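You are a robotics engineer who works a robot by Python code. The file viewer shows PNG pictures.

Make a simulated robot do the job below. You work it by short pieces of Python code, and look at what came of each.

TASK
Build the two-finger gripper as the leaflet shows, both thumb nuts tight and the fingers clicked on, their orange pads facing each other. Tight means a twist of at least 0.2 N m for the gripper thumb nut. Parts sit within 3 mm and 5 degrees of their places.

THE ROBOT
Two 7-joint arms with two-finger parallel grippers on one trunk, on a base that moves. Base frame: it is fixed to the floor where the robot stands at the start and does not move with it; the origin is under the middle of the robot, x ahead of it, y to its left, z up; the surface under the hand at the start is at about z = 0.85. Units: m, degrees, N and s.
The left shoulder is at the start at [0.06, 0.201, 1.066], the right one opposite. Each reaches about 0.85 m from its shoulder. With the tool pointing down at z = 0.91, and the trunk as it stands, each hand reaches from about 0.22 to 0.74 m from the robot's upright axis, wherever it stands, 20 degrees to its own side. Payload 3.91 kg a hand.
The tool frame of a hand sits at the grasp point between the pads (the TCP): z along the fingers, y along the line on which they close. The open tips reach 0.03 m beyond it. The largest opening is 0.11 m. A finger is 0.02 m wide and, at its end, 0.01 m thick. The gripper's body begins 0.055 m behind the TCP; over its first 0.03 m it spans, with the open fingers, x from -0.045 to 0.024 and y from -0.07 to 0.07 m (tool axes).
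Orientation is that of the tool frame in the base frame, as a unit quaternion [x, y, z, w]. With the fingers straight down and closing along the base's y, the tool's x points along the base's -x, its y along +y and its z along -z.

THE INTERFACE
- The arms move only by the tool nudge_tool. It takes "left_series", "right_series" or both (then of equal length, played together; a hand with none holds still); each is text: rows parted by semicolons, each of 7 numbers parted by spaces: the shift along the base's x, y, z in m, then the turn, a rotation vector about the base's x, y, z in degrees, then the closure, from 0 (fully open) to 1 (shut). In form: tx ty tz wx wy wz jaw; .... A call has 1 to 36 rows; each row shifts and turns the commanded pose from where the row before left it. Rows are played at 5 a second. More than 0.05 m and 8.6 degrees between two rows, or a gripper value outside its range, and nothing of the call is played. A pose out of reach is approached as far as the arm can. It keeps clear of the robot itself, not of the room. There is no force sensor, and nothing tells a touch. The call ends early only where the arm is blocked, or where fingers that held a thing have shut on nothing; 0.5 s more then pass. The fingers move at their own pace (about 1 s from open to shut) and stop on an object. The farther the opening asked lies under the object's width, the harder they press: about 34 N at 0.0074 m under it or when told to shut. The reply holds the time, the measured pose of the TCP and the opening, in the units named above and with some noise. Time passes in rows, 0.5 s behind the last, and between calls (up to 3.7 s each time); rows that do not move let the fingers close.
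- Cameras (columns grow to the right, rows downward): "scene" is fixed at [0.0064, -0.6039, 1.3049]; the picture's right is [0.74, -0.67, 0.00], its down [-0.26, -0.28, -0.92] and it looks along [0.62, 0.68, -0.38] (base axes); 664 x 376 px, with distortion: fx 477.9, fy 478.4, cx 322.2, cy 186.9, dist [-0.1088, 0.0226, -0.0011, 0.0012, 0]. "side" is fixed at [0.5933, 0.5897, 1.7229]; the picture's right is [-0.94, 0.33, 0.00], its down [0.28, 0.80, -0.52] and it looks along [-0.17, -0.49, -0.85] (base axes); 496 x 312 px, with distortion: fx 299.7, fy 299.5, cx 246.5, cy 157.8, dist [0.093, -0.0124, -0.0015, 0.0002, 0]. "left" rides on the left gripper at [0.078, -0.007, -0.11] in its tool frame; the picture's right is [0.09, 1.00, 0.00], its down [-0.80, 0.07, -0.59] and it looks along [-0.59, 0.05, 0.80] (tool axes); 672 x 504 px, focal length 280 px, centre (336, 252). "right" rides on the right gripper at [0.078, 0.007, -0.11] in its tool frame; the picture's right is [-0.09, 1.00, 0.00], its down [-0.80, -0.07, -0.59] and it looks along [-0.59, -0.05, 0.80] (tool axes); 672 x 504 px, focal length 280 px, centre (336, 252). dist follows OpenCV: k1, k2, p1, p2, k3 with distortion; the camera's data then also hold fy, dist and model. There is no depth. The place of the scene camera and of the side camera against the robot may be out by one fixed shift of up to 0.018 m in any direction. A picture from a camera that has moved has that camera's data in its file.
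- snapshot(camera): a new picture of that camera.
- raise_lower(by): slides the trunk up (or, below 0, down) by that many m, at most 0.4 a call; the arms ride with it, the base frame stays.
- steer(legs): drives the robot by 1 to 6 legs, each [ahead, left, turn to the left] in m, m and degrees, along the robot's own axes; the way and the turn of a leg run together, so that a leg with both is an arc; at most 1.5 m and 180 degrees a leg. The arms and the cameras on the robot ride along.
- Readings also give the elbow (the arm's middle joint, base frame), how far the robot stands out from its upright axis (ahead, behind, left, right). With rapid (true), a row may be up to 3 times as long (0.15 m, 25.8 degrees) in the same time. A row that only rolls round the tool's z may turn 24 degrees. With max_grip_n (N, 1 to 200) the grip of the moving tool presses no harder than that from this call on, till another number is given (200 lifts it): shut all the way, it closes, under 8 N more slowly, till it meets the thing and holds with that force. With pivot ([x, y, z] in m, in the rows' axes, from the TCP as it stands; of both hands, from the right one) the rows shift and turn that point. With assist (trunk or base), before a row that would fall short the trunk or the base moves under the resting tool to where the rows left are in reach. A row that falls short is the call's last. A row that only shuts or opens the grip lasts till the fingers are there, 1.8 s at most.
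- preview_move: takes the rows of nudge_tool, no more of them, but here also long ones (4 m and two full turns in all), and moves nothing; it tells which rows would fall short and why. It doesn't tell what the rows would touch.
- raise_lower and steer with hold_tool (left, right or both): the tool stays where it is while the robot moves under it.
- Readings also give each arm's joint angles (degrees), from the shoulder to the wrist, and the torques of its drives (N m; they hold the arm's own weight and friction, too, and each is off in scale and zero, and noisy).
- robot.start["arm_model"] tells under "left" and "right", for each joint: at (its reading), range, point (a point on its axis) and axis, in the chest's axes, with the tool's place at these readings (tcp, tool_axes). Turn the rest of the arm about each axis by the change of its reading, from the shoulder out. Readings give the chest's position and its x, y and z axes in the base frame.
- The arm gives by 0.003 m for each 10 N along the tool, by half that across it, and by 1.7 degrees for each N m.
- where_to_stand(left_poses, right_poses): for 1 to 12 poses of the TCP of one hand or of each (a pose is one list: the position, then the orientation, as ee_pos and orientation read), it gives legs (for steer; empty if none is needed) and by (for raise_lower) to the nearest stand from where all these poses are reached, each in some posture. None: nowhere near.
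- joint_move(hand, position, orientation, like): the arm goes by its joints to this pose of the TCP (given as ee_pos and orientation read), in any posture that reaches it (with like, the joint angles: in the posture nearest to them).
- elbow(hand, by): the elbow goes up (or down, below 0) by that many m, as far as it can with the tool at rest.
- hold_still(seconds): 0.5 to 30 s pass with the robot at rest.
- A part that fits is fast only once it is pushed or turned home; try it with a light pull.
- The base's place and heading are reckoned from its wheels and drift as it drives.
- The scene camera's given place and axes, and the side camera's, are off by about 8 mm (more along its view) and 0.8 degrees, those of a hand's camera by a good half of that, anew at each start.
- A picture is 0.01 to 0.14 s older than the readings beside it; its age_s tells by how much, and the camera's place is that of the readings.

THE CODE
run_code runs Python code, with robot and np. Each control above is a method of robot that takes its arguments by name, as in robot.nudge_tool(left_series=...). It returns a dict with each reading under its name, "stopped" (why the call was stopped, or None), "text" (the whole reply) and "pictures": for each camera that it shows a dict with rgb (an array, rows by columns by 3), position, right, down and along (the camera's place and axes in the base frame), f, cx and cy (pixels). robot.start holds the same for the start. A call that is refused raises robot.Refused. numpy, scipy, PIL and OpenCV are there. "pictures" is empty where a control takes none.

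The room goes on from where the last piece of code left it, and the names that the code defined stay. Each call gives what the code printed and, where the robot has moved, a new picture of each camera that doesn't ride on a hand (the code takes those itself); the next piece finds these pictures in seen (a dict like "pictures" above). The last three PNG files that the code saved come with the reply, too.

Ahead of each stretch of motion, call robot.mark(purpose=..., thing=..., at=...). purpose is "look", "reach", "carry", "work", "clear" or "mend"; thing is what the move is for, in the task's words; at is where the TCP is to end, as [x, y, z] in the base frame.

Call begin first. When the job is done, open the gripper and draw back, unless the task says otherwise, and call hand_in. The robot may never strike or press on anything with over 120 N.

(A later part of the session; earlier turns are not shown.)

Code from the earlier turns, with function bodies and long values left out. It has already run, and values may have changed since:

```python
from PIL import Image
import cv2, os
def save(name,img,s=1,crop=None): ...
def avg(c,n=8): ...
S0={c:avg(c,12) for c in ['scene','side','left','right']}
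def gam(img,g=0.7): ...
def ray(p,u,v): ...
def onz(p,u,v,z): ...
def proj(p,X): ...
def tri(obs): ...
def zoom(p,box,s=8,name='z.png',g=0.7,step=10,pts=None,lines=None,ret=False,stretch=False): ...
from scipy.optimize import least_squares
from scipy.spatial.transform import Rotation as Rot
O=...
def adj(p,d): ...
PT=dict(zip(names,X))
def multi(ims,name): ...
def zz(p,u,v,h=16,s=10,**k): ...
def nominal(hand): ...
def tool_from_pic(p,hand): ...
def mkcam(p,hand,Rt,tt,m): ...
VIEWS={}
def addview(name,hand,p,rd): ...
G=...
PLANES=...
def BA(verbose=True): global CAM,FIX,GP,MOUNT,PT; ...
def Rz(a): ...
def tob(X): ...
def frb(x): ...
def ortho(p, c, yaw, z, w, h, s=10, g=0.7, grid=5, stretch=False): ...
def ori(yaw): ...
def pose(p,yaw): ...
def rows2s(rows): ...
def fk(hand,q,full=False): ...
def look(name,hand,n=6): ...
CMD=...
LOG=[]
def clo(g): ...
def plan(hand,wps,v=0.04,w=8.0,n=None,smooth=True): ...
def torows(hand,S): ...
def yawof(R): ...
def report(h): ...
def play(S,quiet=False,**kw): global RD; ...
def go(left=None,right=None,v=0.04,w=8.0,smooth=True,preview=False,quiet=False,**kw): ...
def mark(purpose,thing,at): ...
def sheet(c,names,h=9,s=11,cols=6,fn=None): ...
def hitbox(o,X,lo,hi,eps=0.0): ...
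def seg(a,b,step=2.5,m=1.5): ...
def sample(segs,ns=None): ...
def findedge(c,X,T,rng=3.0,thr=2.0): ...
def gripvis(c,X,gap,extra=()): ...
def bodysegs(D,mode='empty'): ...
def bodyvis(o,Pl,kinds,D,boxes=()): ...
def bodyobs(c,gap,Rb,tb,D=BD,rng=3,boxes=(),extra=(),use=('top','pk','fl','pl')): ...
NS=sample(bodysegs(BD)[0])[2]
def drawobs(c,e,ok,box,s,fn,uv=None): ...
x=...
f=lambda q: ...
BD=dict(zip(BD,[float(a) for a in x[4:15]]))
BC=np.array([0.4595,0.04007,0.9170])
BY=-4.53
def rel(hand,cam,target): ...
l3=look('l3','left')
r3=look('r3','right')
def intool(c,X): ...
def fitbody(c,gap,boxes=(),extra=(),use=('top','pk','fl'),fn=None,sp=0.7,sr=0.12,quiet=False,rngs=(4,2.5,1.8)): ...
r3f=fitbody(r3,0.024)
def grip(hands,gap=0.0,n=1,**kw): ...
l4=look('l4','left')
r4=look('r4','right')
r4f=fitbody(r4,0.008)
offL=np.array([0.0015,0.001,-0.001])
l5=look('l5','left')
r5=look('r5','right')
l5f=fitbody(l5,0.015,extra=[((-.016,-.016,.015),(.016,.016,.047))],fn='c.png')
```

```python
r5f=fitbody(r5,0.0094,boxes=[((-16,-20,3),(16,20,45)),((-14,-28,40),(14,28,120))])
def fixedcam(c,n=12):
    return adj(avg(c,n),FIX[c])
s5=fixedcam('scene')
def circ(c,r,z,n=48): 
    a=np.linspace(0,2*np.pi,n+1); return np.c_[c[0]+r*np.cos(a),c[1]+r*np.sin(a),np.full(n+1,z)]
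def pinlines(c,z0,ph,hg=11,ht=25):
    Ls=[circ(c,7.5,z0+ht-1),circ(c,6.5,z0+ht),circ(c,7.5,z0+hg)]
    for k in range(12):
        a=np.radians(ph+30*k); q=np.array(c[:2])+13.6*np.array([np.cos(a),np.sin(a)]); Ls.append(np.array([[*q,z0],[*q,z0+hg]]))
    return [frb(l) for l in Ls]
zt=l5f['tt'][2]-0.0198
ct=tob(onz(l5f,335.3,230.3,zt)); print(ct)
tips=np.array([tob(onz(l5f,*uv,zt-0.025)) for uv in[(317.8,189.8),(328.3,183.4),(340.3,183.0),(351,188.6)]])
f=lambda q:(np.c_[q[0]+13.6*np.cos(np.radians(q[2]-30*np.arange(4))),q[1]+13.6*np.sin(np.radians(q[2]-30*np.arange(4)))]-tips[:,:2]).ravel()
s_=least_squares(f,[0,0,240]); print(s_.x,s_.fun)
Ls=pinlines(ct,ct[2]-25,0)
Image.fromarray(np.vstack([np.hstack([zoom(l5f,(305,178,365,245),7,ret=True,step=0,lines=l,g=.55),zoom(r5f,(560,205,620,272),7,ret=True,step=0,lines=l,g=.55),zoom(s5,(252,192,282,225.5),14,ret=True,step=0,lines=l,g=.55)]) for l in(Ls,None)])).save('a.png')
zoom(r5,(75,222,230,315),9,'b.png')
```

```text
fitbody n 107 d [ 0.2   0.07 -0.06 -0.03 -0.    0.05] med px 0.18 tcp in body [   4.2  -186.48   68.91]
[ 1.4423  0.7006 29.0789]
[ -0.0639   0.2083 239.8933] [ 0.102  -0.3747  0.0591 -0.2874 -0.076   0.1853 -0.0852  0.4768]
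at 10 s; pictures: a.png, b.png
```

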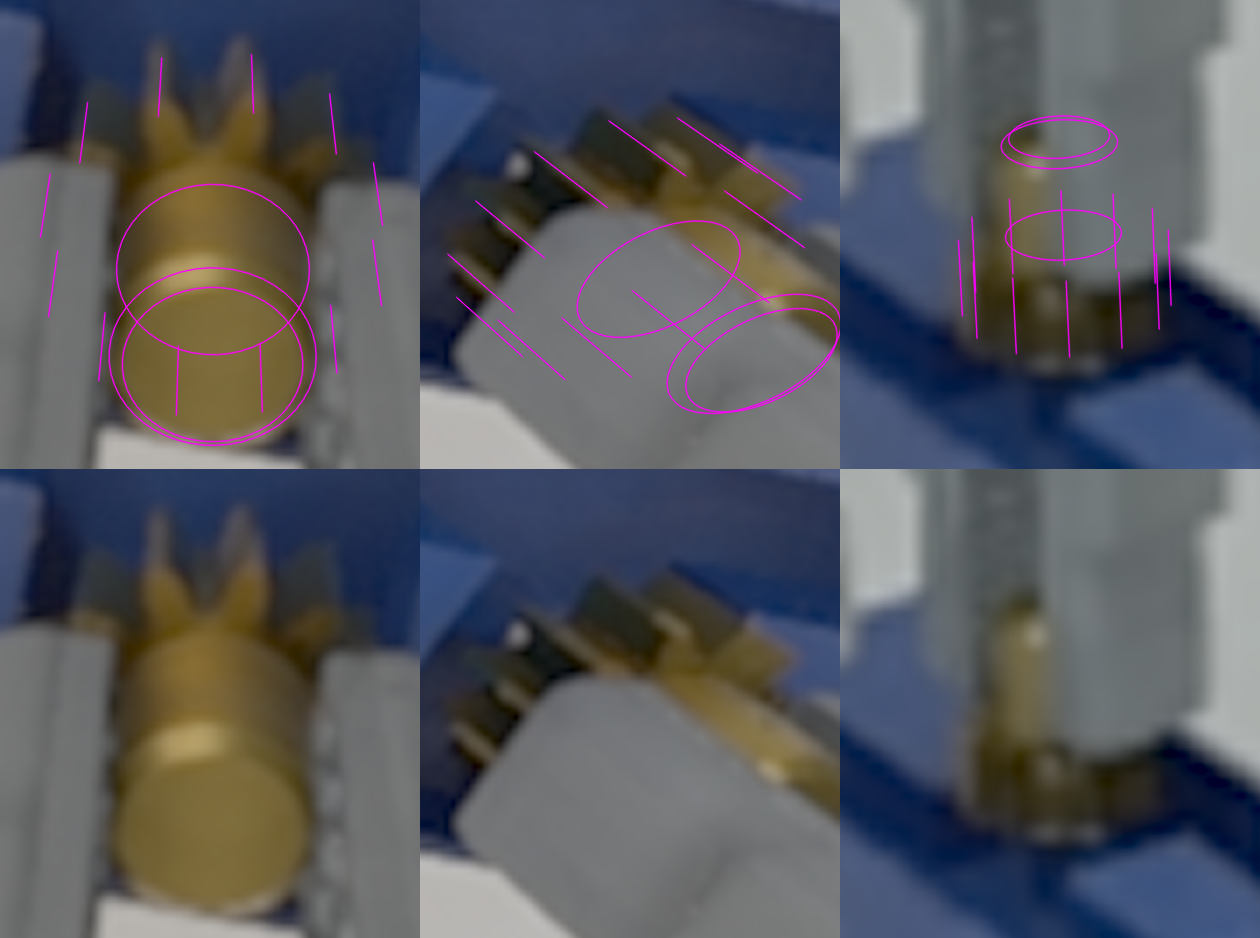

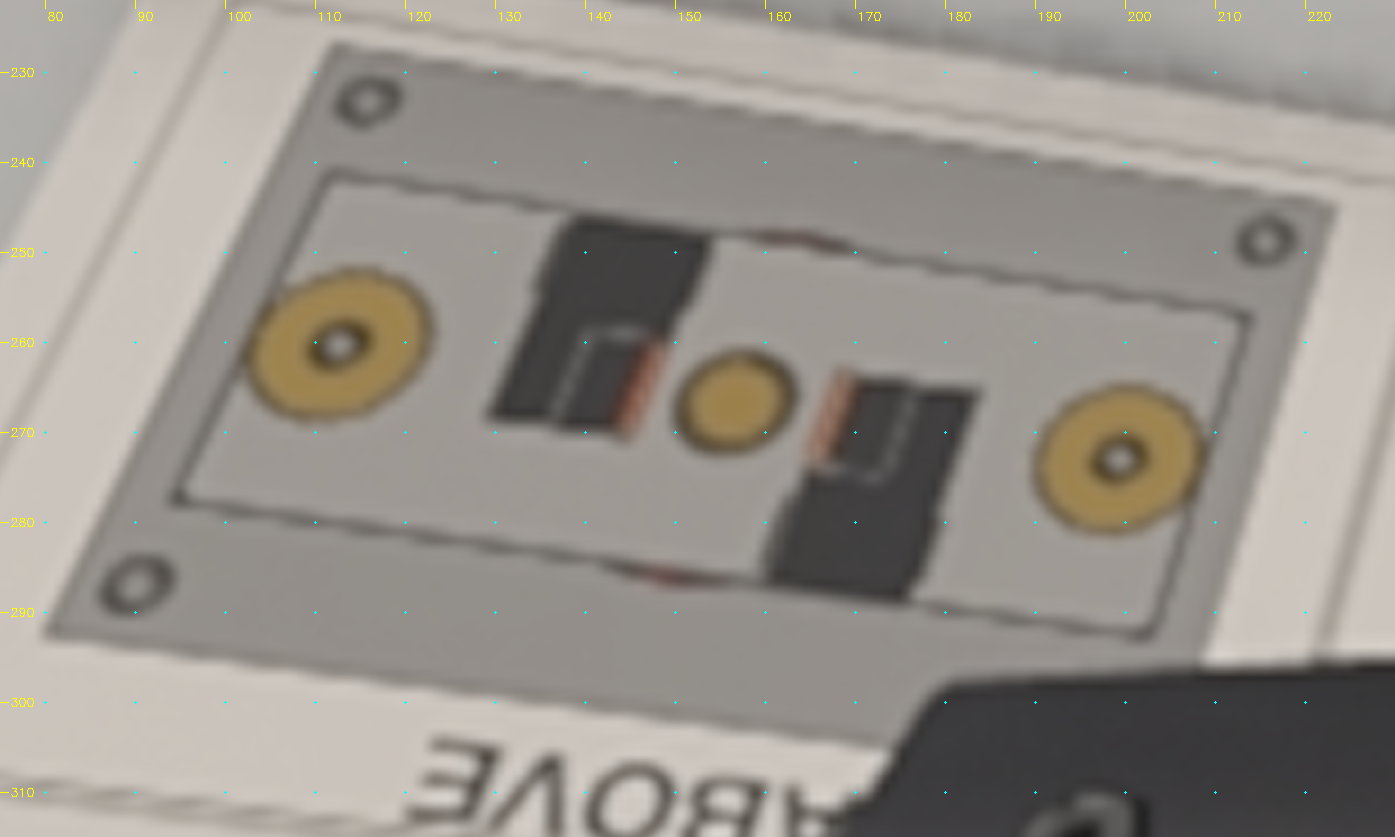

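```python
def f(q):
    cx,cy,z0,hg,r,ph,zt=q; R=[]
    def T(a,z): return frb([cx+r*np.cos(np.radians(a+ph)),cy+r*np.sin(np.radians(a+ph)),z])
    for c,a,z,uv in[(r5f,210,z0,(585.7,220.6)),(r5f,210,z0+hg,(598.6,228.9)),(r5f,180,z0,(595.7,218.3)),(r5f,180,z0+hg,(613.9,231.7)),(r5f,240,z0,(575.7,226.1)),(l5f,210,z0,(327.9,183.1)),(l5f,180,z0,(339.7,182.9)),(l5f,210,z0+hg,(327.4,192.4)),(l5f,180,z0+hg,(340.7,192.4))]:
        R+=list(proj(c,T(a,z))-uv)
    for a,uv in[(240,(585,233.4)),(270,(572.9,236.9)),(300,(567.1,243))]:
        A,B=proj(r5f,T(a,z0)),proj(r5f,T(a,z0+hg)); n=(B-A)/np.linalg.norm(B-A); w=uv-A; R.append(n[0]*w[1]-n[1]*w[0])
    R+=list(proj(l5f,frb([cx,cy,zt]))-(335.3,230.0))
    return R+[(r-13.8)/0.5]
s_=least_squares(f,[0,0,3,11,13.7,0,29]); print(s_.x,np.round(s_.fun,1))
Hh=cv2.getPerspectiveTransform(np.float32([(111.5,241.1),(213.8,257),(202.8,292.8),(94.5,277.5)]),np.float32([(-27.3,-71.35),(-27.3,71.35),(27.3,71.35),(27.3,-71.35)]))
print(cv2.perspectiveTransform(np.float32([[(112.7,260.2),(199.2,273),(156.6,266.7),(138,245.5),(154.7,248),(129,268.5),(184.2,265.2),(176,289),(159.5,286.6),(168,263),(164.8,273.3),(176.6,264.5),(173.4,275.3)]]),Hh))
print('rack in tool',[intool(r4f,onz(r4f,*uv,0.860)) for uv in[(331.1,128.4),(338,200.8),(359.8,132.4),(360.3,144.8),(360.6,156.4),(360.8,167.6)]],[intool(r4f,onz(r4f,*uv,0.888)) for uv in[(347,228.3),(347.8,245.5)]])
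```

```text
[ 0.346   0.6834  3.0504 14.049  13.9627  2.3546 30.5399] [ 0.5 -0.6  1.8  1.2  0.7  1.  -2.6 -2.4 -0.4 -1.2 -0.6  0.2  0.7 -0.6
 -0.8  1.6  0.   0.6  0.9 -0.1 -0.2  0.4  0.   0.3]
[[[ -0.0374 -58.9624]
  [ -0.1063  58.334 ]
  [ -0.0663  -0.3729]
  [-26.8815 -35.2631]
  [-27.022  -12.3127]
  [  8.2347 -34.3076]
  [ -8.222   34.9047]
  [ 27.281   34.9563]
  [ 27.1868  12.8811]
  [ -7.872   12.5671]
  [  7.6115  13.3622]
  [ -7.5719  24.5463]
  [  8.6625  25.4028]]]
rack in tool [array([48.3471, -5.1422, 38.5824]), array([ 6.9798, -4.7654, 38.5301]), array([45.1939,  9.649 , 38.5533]), array([38.8789,  9.7185, 38.5453]), array([32.6799,  9.695 , 38.5376]), array([26.4042,  9.6208, 38.5299])] [array([ 4.3758, -0.1351, 10.5189]), array([-6.814 , -0.3465, 10.5053])]
at 10 s; pictures: none, as the robot has not moved
```

```python
PIN_T=intool(l5f,frb([0.5,0.55,3.0])); print(PIN_T)
def held(c,pt): return tob(c['tt']+c['Rt']@np.array(pt)/1000)
def db(d): return Rz(BY)@np.array(d,float)/1000
go(left=[(CMD['left']['p']+db((-0.5,-0.55,-5.3)),None,None)],v=0.003)
l6=look('l6','left'); l6f=fitbody(l6,0.015,extra=[((-.016,-.016,.015),(.016,.016,.047))]); print(held(l6f,PIN_T))
```

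```text
[ 0.6712  0.2463 45.8832]
left cmd [0.4605 0.0405 0.9597] yaw 3.5 err mm [-0.4 -0.6  2. ] deg [-0.24  0.22  0.05] gap 0.0149 
   q [-27.9, 33.9, 1.0, 106.4, -22.8, 52.0, 48.4] tau [-4.2, -11.41, 2.13, -4.88, 0.03, -0.08, 0.06] chest z 1.0673
l6 pic [0.4592 0.0389 0.9613] read [0.4601 0.0399 0.9617] dR [ 0.0867  0.0901 -0.092 ]
fitbody n 139 d [ 0.54 -0.04 -0.23 -0.03 -0.05 -0.  ] med px 0.09 tcp in body [ 0.72 -0.66 44.24]
[-0.1463 -0.697  -1.6362]
at 11 s; pictures: scene, side
```

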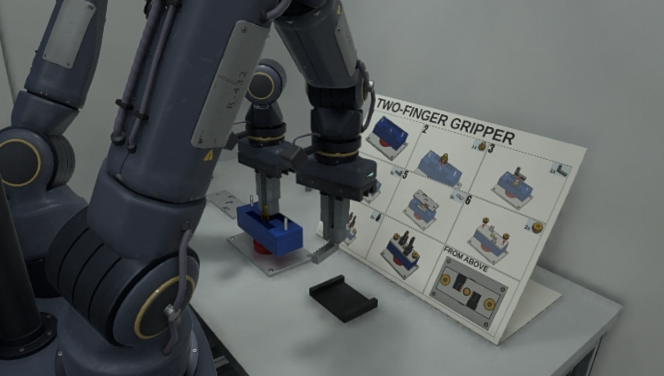

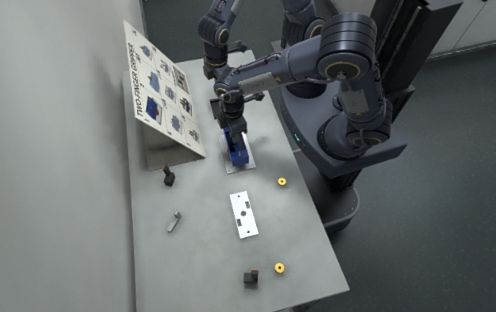

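```python
p=CMD['left']['p']
go(left=[(p+db((0.1,0.6,-1)),None,None),(p+db((0.1,0.6,-11.3)),None,None)],v=0.002)
l7=look('l7','left'); l7f=fitbody(l7,0.015,extra=[((-.016,-.016,.015),(.016,.016,.047))]); print(held(l7f,PIN_T))
r7=look('r7','right'); r7f=fitbody(r7,0.0094,boxes=[((-16,-20,-12),(16,20,45)),((-14,-28,25),(14,28,120))])
multi([zoom(l6f,(290,165,380,255),5,ret=True,g=.55),zoom(l7f,(290,165,380,255),5,ret=True,g=.55),zoom(r7f,(545,190,635,280),5,ret=True,g=.55)],'a.png')
```

```text
left cmd [0.4606 0.0411 0.9484] yaw 3.5 err mm [-0.2 -0.4  3.5] deg [-0.24  0.45 -0.06] gap 0.0149 
   q [-27.6, 35.1, 0.7, 106.7, -23.1, 50.6, 48.4] tau [-3.54, -8.55, 1.16, -5.14, -0.36, -0.94, 0.08] chest z 1.0665
l7 pic [0.4597 0.0398 0.9508] read [0.4604 0.0407 0.9519] dR [ 0.1143 -0.0507  0.019 ]
fitbody n 143 d [ 0.29 -0.08  0.51 -0.03 -0.07  0.02] med px 0.13 tcp in body [ 0.82  0.18 34.87]
[ -0.1481   0.1346 -11.0039]
r7 pic [ 0.4483 -0.1459  0.9865] read [ 0.4482 -0.1464  0.9858] dR [ 0.0002 -0.0309  0.0358]
fitbody n 103 d [ 0.29  0.08 -0.04 -0.11 -0.03  0.06] med px 0.18 tcp in body [   3.79 -186.45   69.13]
at 13 s; pictures: scene, side, a.png
```

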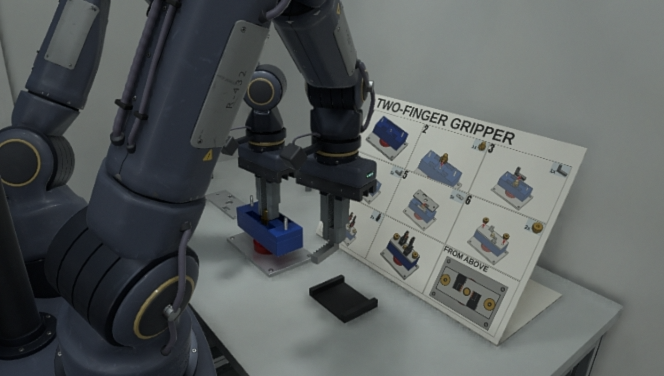

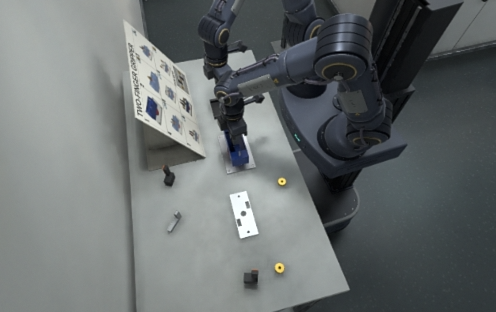

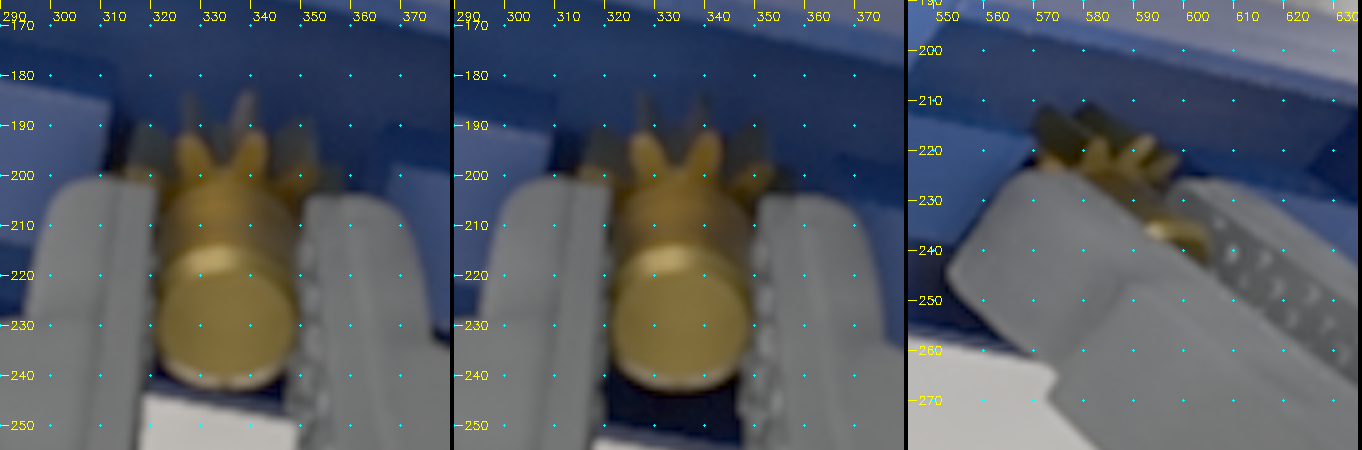

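```python
for a,b in[((327.4,191.6),(583,218.7)),((340.7,191.6),(593.3,217.2))]:
    X,e=tri([(l7f,*a),(r7f,*b)]); print(tob(X),e)
def jac(hand,q):
    p,Rt,pts,axs=fk(hand,q,True); return np.c_[np.cross(axs,p-pts),axs].T
def wrench(hand,rd,rd0):
    J=jac(hand,rd[hand+'_joint angles']); dt=np.array(rd[hand+'_joint torques'])-rd0[hand+'_joint torques']
    W=np.diag(1/np.array([.4,.5,.25,.3,.08,.08,.03]))
    A=np.vstack([W@J.T,np.diag([1/30,1/30,1/50,1/.3,1/.3,1/.5])]); return np.round(np.linalg.lstsq(A,np.r_[-W@dt,np.zeros(6)],rcond=None)[0],2)
print('force on hand',wrench('left',LOG[-1]['rd'],LOG[-2]['rd']))
```

```text
[-11.7456  -6.8047   0.1886] [0.00042018995177578526, 0.00042018995177578694]
[-13.9653  -0.1847   0.4015] [0.00014006177604895473, 0.00014006177604893442]
force on hand [-5.    2.05  8.77 -0.17 -0.05 -0.02]
at 13 s; pictures: none, as the robot has not moved
```

```python
mark('clear','pinion',(0.4606,0.041,0.985))
p=CMD['left']['p']
play({'left':[[p+[0,0,0.001],CMD['left']['R'],clo(0.026)]]*3},quiet=True)
mark('carry','first rack to the far channel (the left hand goes on to the second rack)',frb((19.7,23.3,55)))
tR=frb((19.7,23.3,55))+[0.0007,0.0008,-0.0012]
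go(left=[(p+[0,0,0.03],3.5,0.026),(p+[0.02,0.02,0.05],-5,0.03),((0.690,0.205,0.965),-131,0.03),((0.698,0.2108,0.938),-137,0.03)],
   right=[((0.45,-0.14,1.005),25,None),(tR+[0,0,0.032],85.47,None),(tR,85.47,None)])
l8=look('l8','left'); r8=look('r8','right')
RACKBOX=[((-.009,-.007,.036),(.051,.012,.053)),((-.009,-.007,.008),(.009,.007,.053))]
PINBOX=[((-15,-15,-12),(15,15,1)),((-9,-9,0),(9,9,18))]
r8f=fitbody(r8,0.0094,boxes=PINBOX,extra=RACKBOX,fn='c.png')
zoom(l8,(0,0,672,330),2,'a.png',step=0)
zoom(r8,(270,60,470,290),5,'b.png',g=.6)
```

```text
left cmd [0.698  0.2108 0.938 ] yaw -137.0 err mm [-1.1 -1.2  0. ] deg [0.17 0.19 0.33] gap 0.0301 
   q [8.4, 59.0, 24.8, 52.8, -42.5, 77.3, -119.1] tau [-6.54, -18.48, 3.72, -4.94, 0.04, -0.02, 0.05] chest z 1.0666
right cmd [0.4817 0.0625 0.9708] yaw 85.5 err mm [-1.2 -2.2  1.5] deg [-0.08  0.08 -0.09] gap 0.0094 
   q [-25.7, 46.6, 18.8, 90.3, -32.7, 63.0, -25.1] tau [-3.96, -13.56, 3.17, -5.38, 0.18, 0.3, -0.11] chest z 1.0666
l8 pic [0.6969 0.2104 0.9387] read [0.6969 0.2096 0.938 ] dR [-0.1546  0.0911  0.0377]
r8 pic [0.4822 0.0604 0.9725] read [0.4805 0.0603 0.9723] dR [-0.0139 -0.1064 -0.1093]
fitbody n 173 d [ 0.81 -0.94 -1.07  0.52  0.   -0.12] med px 0.19 tcp in body [21.07 21.07 54.32]
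at 20 s; pictures: scene, side, c.png, a.png, b.png
```

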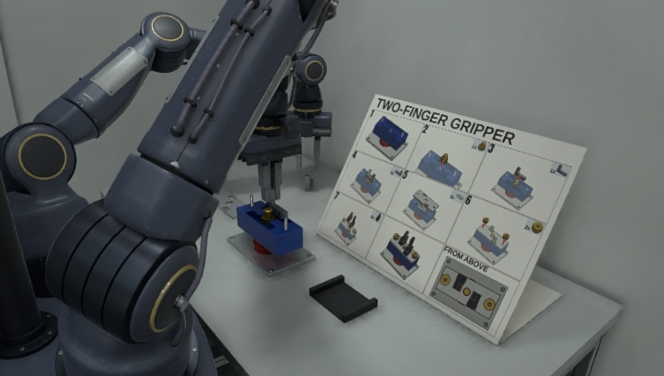

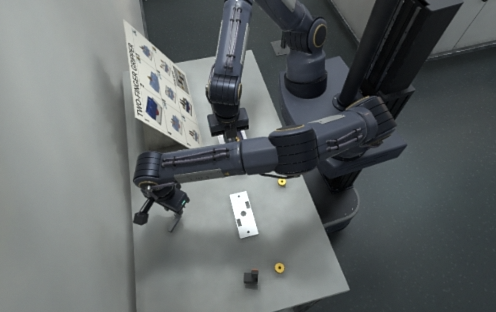

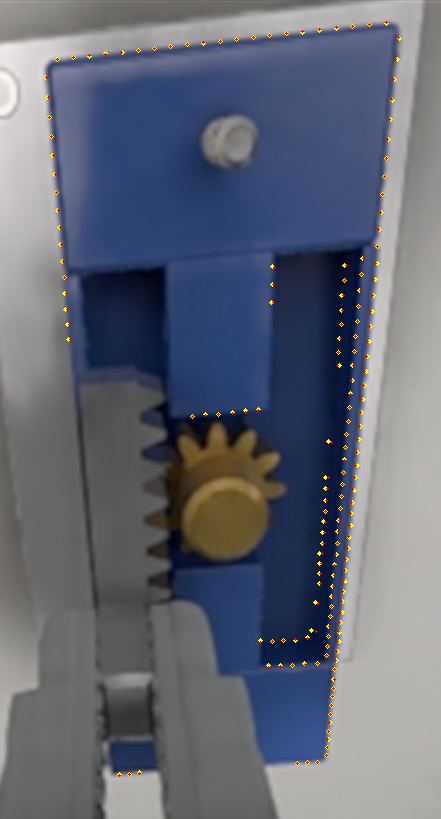

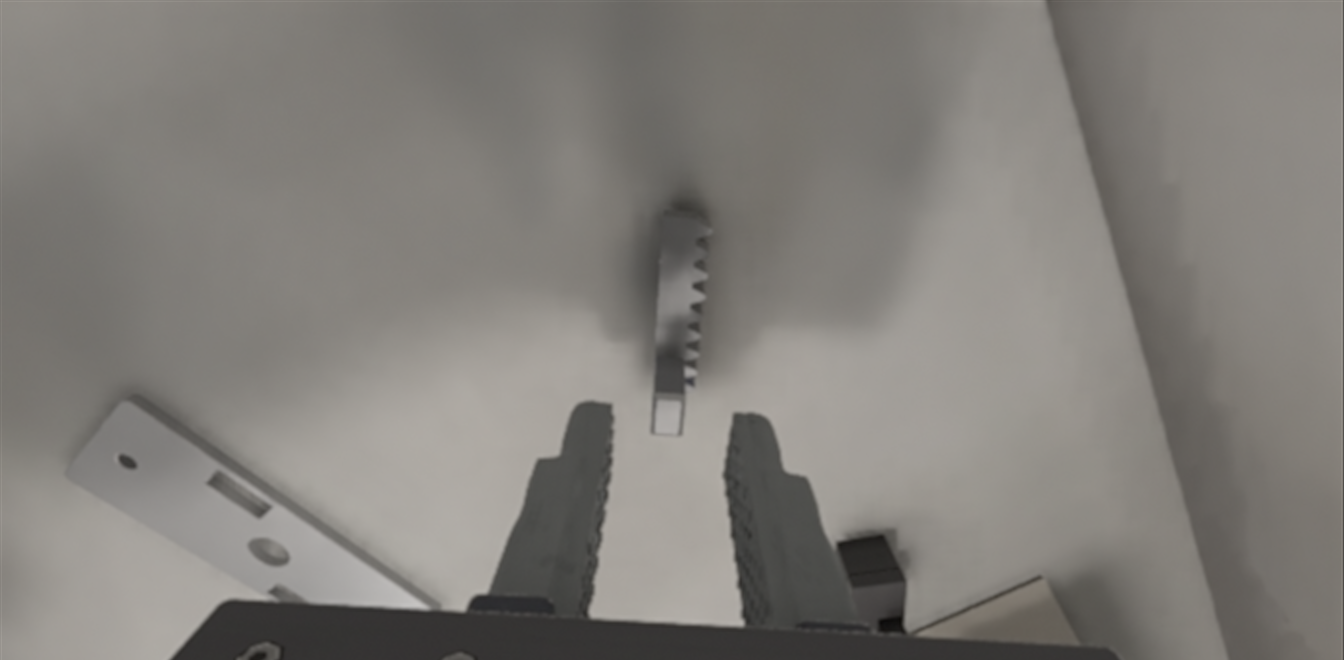

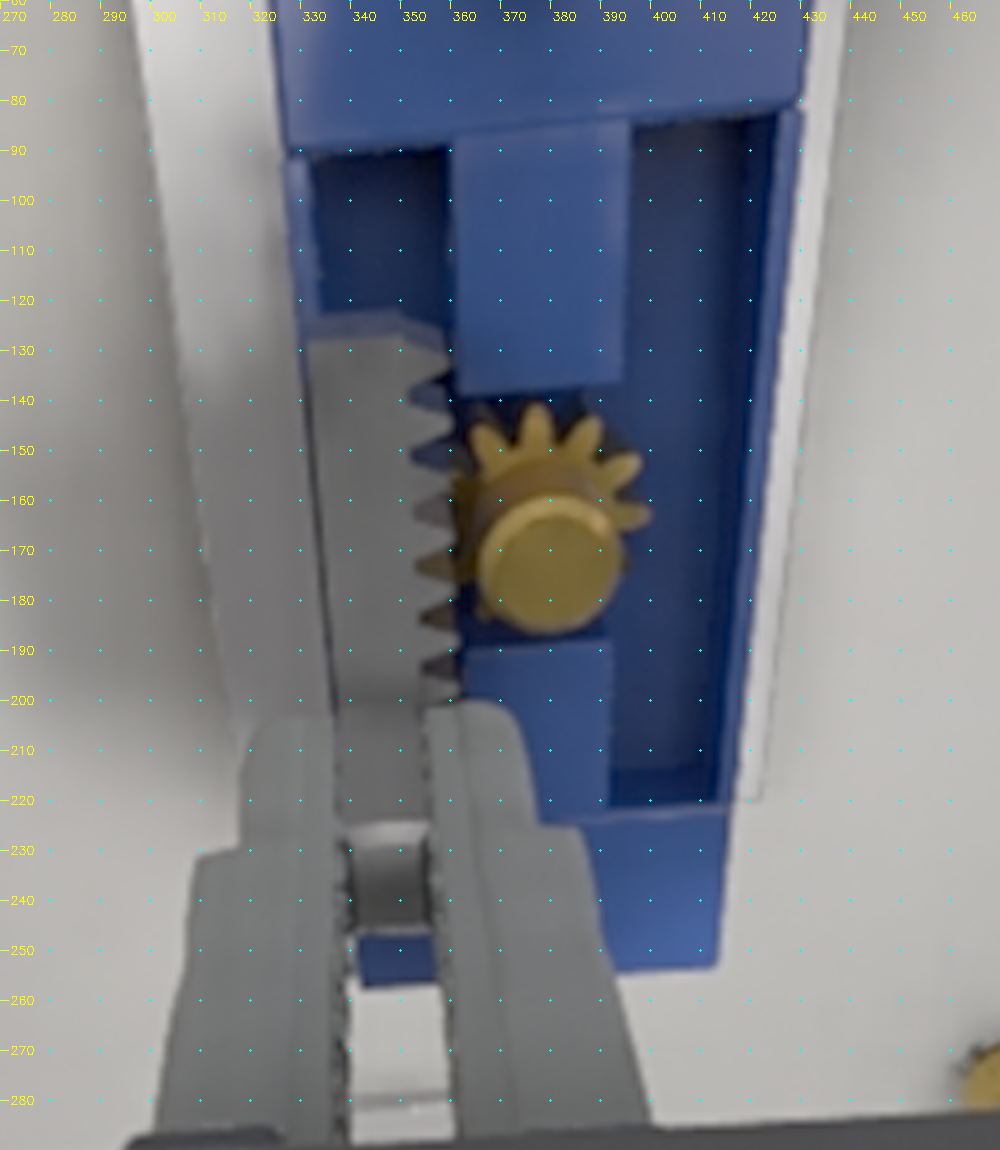

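```python
def bodyobs(c,gap,Rb,tb,D=BD,rng=3,boxes=(),extra=(),use=('top','pk','fl','pl')):
    S,kind=bodysegs(D); Pl,Tl,N=sample(S,NS); kinds=np.repeat(kind,N)
    X=Pl@Rb.T/1000+tb; T=Tl@Rb.T; o=(c['position']-tb)@Rb*1000
    e,n,ok=findedge(c,X,T,rng)
    ok&=bodyvis(o,Pl,kinds,D,boxes)&gripvis(c,X,gap,extra)&np.isin(kinds,use)
    Q=Pl.copy(); Q[:,2]=np.where(kinds=='pk',-D['d'],0); dq=np.abs(((proj(c,Q@Rb.T/1000+tb)-proj(c,X))*n).sum(1))
    nin=np.c_[-Tl[:,1],Tl[:,0],0*Tl[:,0]]; faces=((o-Pl)*nin).sum(1)>0
    ok&=~(((kinds=='fl')|((kinds=='pk')&faces))&(dq<3.5))
    return e,n,ok
_=sheet(l8,list(PT),fn='a.png');_=sheet(l5,list(PT),fn='b.png')
Image.fromarray(np.vstack([sheet(r5,list(PT)),sheet(r8,list(PT))])).save('c.png')
```

```text
at 20 s; pictures: a.png, b.png, c.png
```

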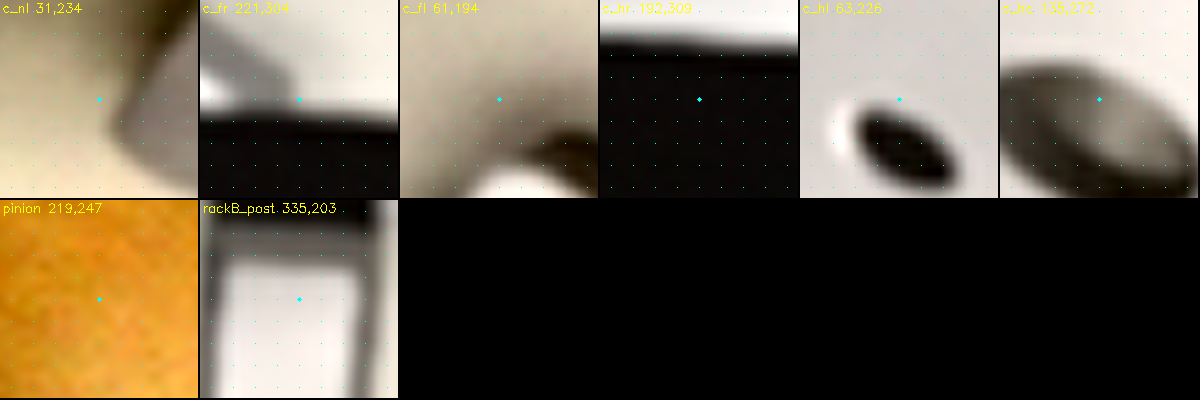

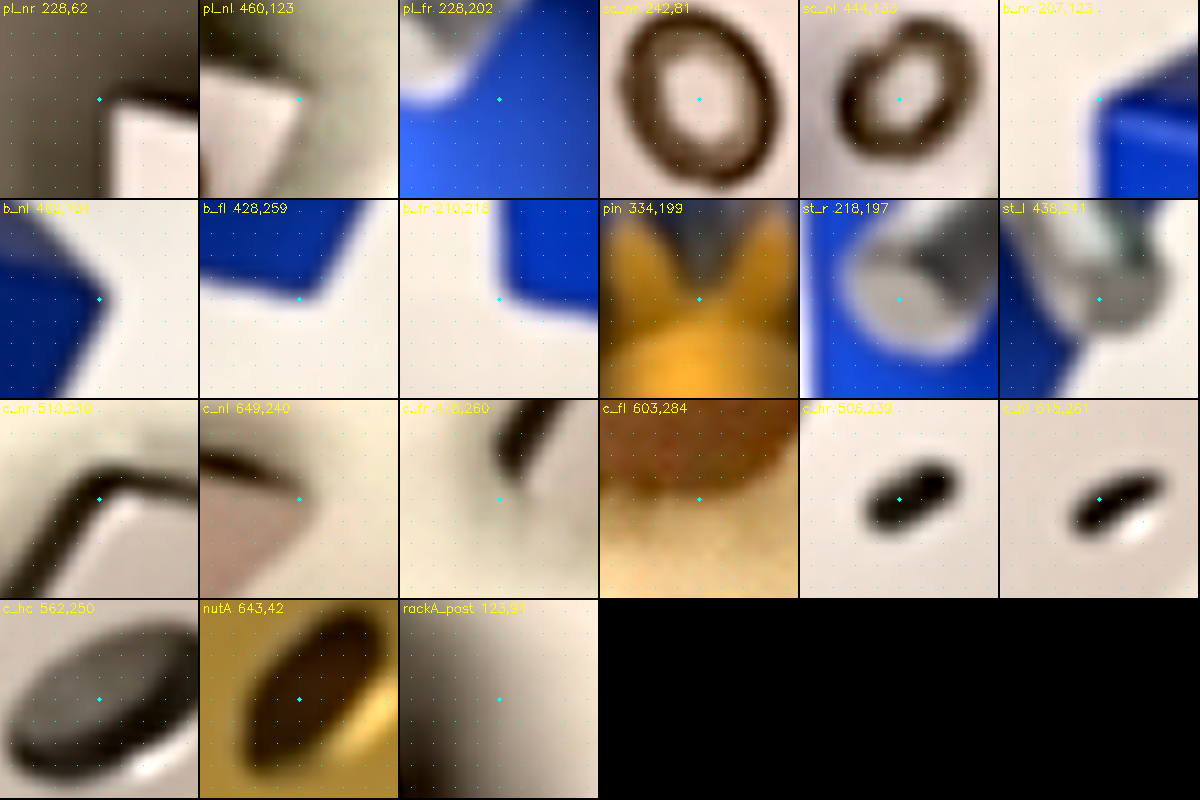

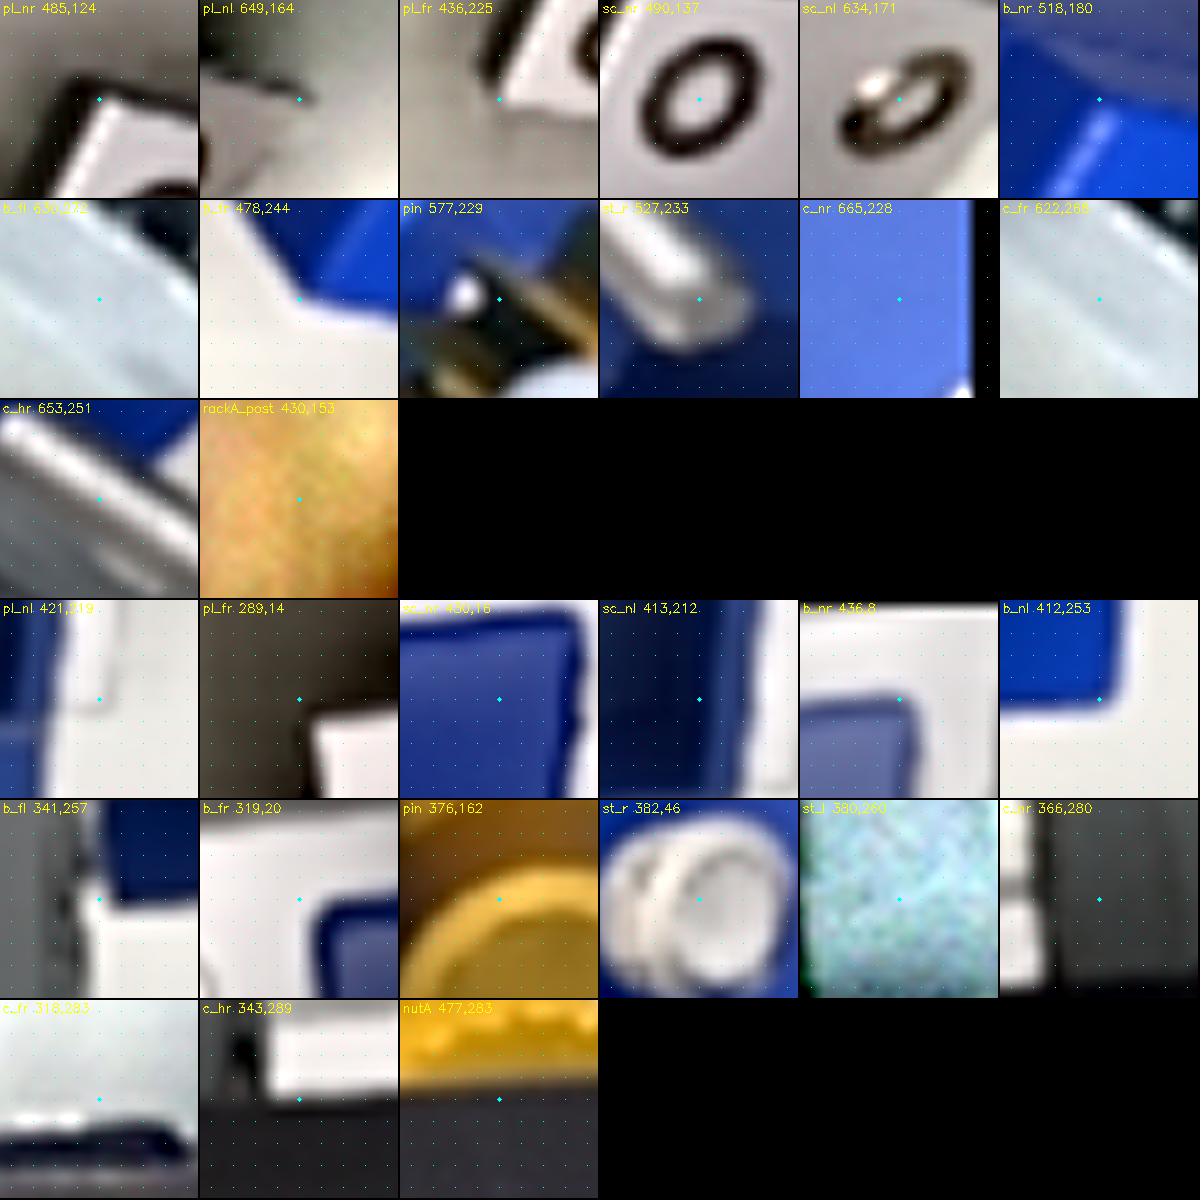

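```python
for v,dd in dict(
 l8=dict(c_nl=(31.6,237.6),c_hl=(63.6,230.3),c_hc=(134.7,275.5),rackB_post=(333.9,207.9)),
 l5=dict(pl_nr=(229.3,62.2),pl_nl=(460.7,122.7),sc_nr=(241.9,80.8),sc_nl=(444.7,132),b_nr=(206.6,123.6),b_nl=(469.2,183.4),b_fl=(429.4,259),b_fr=(210.6,218.5),st_r=(219.2,196.6),st_l=(438.8,240.5),c_nr=(510.7,208.9),c_fr=(479.7,259.2),c_hr=(507.1,238.7),c_hl=(616.8,261.5),c_hc=(563.3,250.3),nutA=(644.8,41.8)),
 r5=dict(pl_nr=(485.2,123.5),pl_fr=(436.1,225.2),sc_nr=(490.1,136.9),sc_nl=(634.4,171.3),b_nr=(518.2,180.7),b_fr=(478.8,244.2),st_r=(527,234)),
 r8=dict(pl_nl=(422.3,220.3),pl_fr=(290.1,15.7),b_nr=(438,7.4),b_nl=(413.5,253.8),b_fl=(342.4,257.6),b_fr=(320,20.3),st_r=(384.7,47.2))).items():
    for n,uv in dd.items(): O[n][v]=uv
PINX=[((-.016,-.016,.015),(.016,.016,.047))]
EV={'right':{}, 'left':{}, 'l1':{}, 'r1':{}, 'r2':{}, 'r4':{}, 'l5':dict(extra=PINX),'r5':dict(boxes=[((-16,-20,3),(16,20,45)),((-14,-28,40),(14,28,120))]),'r8':dict(boxes=PINBOX,extra=RACKBOX)}
def gapof(v): return VIEWS[v]['rd'][VIEWS[v]['hand']+'_finger_gap']
def BA2(vs):
    global MOUNT,PT,GP,FIX,BD,BC,BY
    names=list(O); nv=len(vs)
    OB={}
    for v in EV:
        c=fitbody(CAM[v],gapof(v),quiet=True,**EV[v]); OB[v]=bodyobs(c,gapof(v),Rz(BY),BC,BD,1.8,use=('top','pk','fl'),**EV[v])
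    X0=np.array([PT[n] for n in names])
    def unpack(x):
        M=dict(left=x[:6],right=x[6:12]); F=dict(scene=x[12:18],side=x[18:24]); g=x[24:30]; b=x[30:45]; V=x[45:45+6*nv].reshape(-1,6); X=x[45+6*nv:].reshape(-1,3)
        C={c:adj(S0[c],F[c]) for c in F}
        for v,d in zip(vs,V):
            w=VIEWS[v]; C[v]=mkcam(w['p'],w['hand'],Rot.from_rotvec(d[3:]).as_matrix()@w['R'],w['t']+d[:3],M[w['hand']])
        return M,F,g,b,V,X,C
    idx={c:([i for i,n in enumerate(names) if c in O[n]],np.array([O[n][c] for n in names if c in O[n]])) for c in vs+['scene','side']}
    def gres(M,g):
        r=[]
        for h in M:
            c=mkcam(S0[h],h,np.eye(3),np.zeros(3),M[h])
            T=np.array([[g[0],-.055,g[1]],[-g[0],-.055,g[1]],[g[0],.055,g[1]],[-g[0],.055,g[1]]])
            r+=list(((proj(c,T)-G[h]['tips'])/0.5).ravel())
            Sx=np.array([[g[2],y,g[3]] for y in(-g[4],-g[5],g[5],g[4])])
            r+=list(((proj(c,Sx)-G[h]['scr'])/0.4).ravel())
        return r
    b0=np.r_[BC,np.radians(BY),np.array(list(BD.values()))/1000]
    def res(x):
        M,F,g,b,V,X,C=unpack(x); r=[]
        for c,(ii,uv) in idx.items():
            if ii: r+=list(((proj(C[c],X[ii])-uv)/0.45).ravel())
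        for h in M: r+=list(M[h][:3]/0.006)+list(M[h][3:]/np.radians(0.5))
        for c in F: r+=list(F[c][:3]/0.015)+list(F[c][3:]/np.radians(0.7))
        r+=list((V[:,:3]/0.0005).ravel())+list((V[:,3:]/np.radians(0.1)).ravel())
        r+=[(g[0]-0.01)/0.001,(g[1]-0.03)/0.0001]+gres(M,g)+list((b-b0)[4:]/0.003)
        for ns in PLANES:
            z=np.array([X[names.index(n),2] for n in ns]); r+=list((z-z.mean())/0.0002)
        Xb=sample(bodysegs(dict(zip(BD,b[4:]*1000)))[0],NS)[0]@Rz(np.degrees(b[3])).T/1000+b[:3]
        for v,(e,n,ok) in OB.items(): r+=list(((proj(C[v],Xb)-e)*n).sum(1)[ok]/0.9)
        return np.array(r)
    sol=least_squares(res,np.r_[MOUNT['left'],MOUNT['right'],FIX['scene'],FIX['side'],GP,b0,np.zeros(6*nv),X0.ravel()],loss='soft_l1',f_scale=2,x_scale=0.001,max_nfev=15)
    MOUNT,FIX,GP,b,V,X,C=unpack(sol.x); CAM.update(C); PT=dict(zip(names,X)); BC=b[:3].copy();BY=float(np.degrees(b[3]));BD=dict(zip(BD,[float(a) for a in b[4:]*1000]))
    sd=np.sqrt(np.diag(np.linalg.inv(sol.jac.T@sol.jac)))
    for i,h in enumerate(MOUNT): print(h,MOUNT[h][:3]*1000,np.degrees(MOUNT[h][3:]),'sd',np.round(sd[6*i:6*i+3]*1000,2),np.round(np.degrees(sd[6*i+3:6*i+6]),2))
    print('g',GP*1000,'cost',sol.cost,BC,BY,{k:round(a,2) for k,a in BD.items()}); print('gres',np.round(gres(MOUNT,GP),1))
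    for v,d in zip(vs,V): print(v,np.round(d[:3]*1000,2),np.round(np.degrees(d[3:]),2))
    for n in names: print(n,PT[n],np.round(tob(PT[n]),1),{c:np.round(proj(CAM[c],PT[n])-uv,1).tolist() for c,uv in O[n].items() if np.abs(proj(CAM[c],PT[n])-uv).max()>0.7})
BA2(['right','left','l1','r1','l2','r2','r4','l5','r5','l8','r8'])
```

```text
left [-3.1454  1.029   9.4616] [-0.0631  0.1298  0.3044] sd [0.26 0.15 0.31] [0.05 0.09 0.06]
right [ 5.3347 -5.502  -6.5693] [ 0.3992 -0.0863 -0.3383] sd [0.27 0.13 0.33] [0.05 0.08 0.06]
g [  9.4261  29.9997  24.6686 -63.5475  44.2072  24.2699] cost 185.0333507081362 [0.4588 0.0401 0.9176] -4.54181092507059 {'bx': 27.51, 'by': 71.37, 'c1': 9.56, 'c2': 25.07, 'cy': 42.1, 'py': 16.04, 'd': 11.96, 'h': 30.0, 'px': 48.95, 'pyy': 78.85, 'pz': 61.7}
gres [ 1.   0.2  0.7 -0.6  0.5  0.1 -0.4  2.2 -0.1 -0.5 -0.1  0.6 -0.1 -0.5
  0.1  0.3  0.3 -0.3  0.6  0.2 -0.   0.7 -0.5 -0.5 -0.1 -0.1  0.   0.2
  0.   0.1 -0.3  0.1]
right [-0.28 -0.18  0.38] [-0.02  0.04  0.  ]
left [ 0.03 -0.45 -0.27] [-0.07 -0.01  0.03]
l1 [0.37 0.25 0.1 ] [-0.03 -0.01  0.06]
r1 [ 0.19 -0.01 -0.17] [0.02 0.07 0.01]
l2 [-0.52 -0.42  0.11] [-0.01  0.03  0.02]
r2 [-0.24  0.38 -0.17] [-0.03 -0.06  0.03]
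r4 [0.1  0.63 0.27] [-0.01  0.   -0.  ]
l5 [ 0.07 -0.42  0.3 ] [-0.06 -0.01 -0.02]
r5 [-0.31  0.18  0.13] [-0.   -0.03  0.02]
l8 [ 0.46  0.51 -0.41] [ 0.01 -0.06 -0.05]
r8 [ 0.1  -0.41 -0.26] [ 0.04 -0.03 -0.03]
pl_nr [ 0.4033 -0.0354  0.8547] [-49.4 -79.6 -62.9] {}
pl_nl [0.4159 0.1232 0.8547] [-49.4  79.5 -62.9] {}
pl_fr [ 0.5017 -0.0425  0.8547] [ 49.3 -78.9 -62.9] {}
sc_nr [ 0.4124 -0.0274  0.8557] [-40.9 -71.  -61.9] {}
sc_nl [0.4235 0.1139 0.8558] [-41.   70.8 -61.8] {}
b_nr [ 0.4258 -0.0288  0.9172] [-27.4 -71.2  -0.4] {'side': [-0.7, -0.3]}
b_nl [0.4371 0.1134 0.9171] [-27.5  71.4  -0.5] {}
b_fl [0.4914 0.109  0.9172] [27.1 71.3 -0.4] {'side': [0.8, 0.1]}
b_fr [ 0.4804 -0.0332  0.9172] [ 27.3 -71.3  -0.4] {'left': [0.3, 0.8], 'r2': [0.6, 0.8], 'r1': [-0.7, -0.4]}
pin [0.4587 0.0399 0.9142] [-0.1 -0.1 -3.4] {}
st_r [ 0.454  -0.0186  0.939 ] [ -0.1 -58.8  21.4] {'left': [-0.4, 0.9]}
st_l [0.4634 0.0986 0.9392] [-0.1 58.7 21.6] {}
c_nr [0.4751 0.1938 0.853 ] [  4.1 154.6 -64.6] {}
c_nl [0.4863 0.3365 0.8532] [  4.  297.7 -64.4] {}
c_fr [0.5298 0.1902 0.8532] [ 58.9 155.3 -64.4] {}
c_fl [0.5415 0.3324 0.8531] [ 59.3 298.  -64.5] {}
c_hr [0.5035 0.2049 0.8532] [ 31.5 167.8 -64.4] {}
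c_hl [0.5127 0.3222 0.8533] [ 31.4 285.6 -64.3] {}
c_hc [0.5081 0.2635 0.8532] [ 31.4 226.7 -64.4] {}
nutA [0.3582 0.2061 0.8653] [-113.5  157.6  -52.3] {}
nutB [0.4667 0.4464 0.8653] [-24.3 405.7 -52.3] {}
pinion [0.6033 0.234  0.8732] [128.7 204.8 -44.4] {'l1': [-0.0, -0.9]}
rackA_post [ 0.423  -0.0843  0.8883] [ -25.9 -126.8  -29.3] {}
rackB_post [0.6948 0.209  0.8883] [221.9 187.1 -29.3] {'side': [0.2, -0.7]}
at 20 s; pictures: none, as the robot has not moved
```

```python
ZT=0.8495
def toolcam(c):
    q=dict(c); 
    for k in('right','down','along'): q[k]=c['Rt'].T@c[k]
    q['position']=c['Rt'].T@(c['position']-c['tt']); q['Rt']=np.eye(3); q['tt']=np.zeros(3); return q
def ontool(c,u,v,z): return onz(toolcam(c),u,v,z/1000)*1000
r8f=fitbody(CAM['r8'],0.0094,boxes=PINBOX,extra=RACKBOX); print(yawof(Rot.from_matrix(r8f['Rt']))-BY, r8f['Rt'][:,2]@Rz(BY))
zt=r8f['tt'][2]-0.0381
multi([ortho(r8f,frb((8,0,0)),BY,BC[2],45,22,14,g=.6).transpose(1,0,2),ortho(r8f,frb((8,0,0)),BY,zt,45,22,14,g=.6).transpose(1,0,2)],'a.png')
Image.fromarray(np.vstack([ortho(r8f,frb((10,0,0)),BY,BC[2]-0.0005,48,25,13,g=.6),ortho(r8f,frb((10,0,0)),BY,zt,48,20,13,g=.6)])).save('a.png')
multi([zoom(r8,(322,118,372,208),11,ret=True,step=5),zoom(l8,(318,95,368,225),8,ret=True,step=5)],'b.png')
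```

```text
fitbody n 195 d [ 0.03 -0.3  -0.05  0.27  0.04 -0.05] med px 0.18 tcp in body [21.07 21.32 54.47]
89.78305771028157 [-0.0011  0.004  -1.    ]
at 20 s; pictures: a.png, b.png
```

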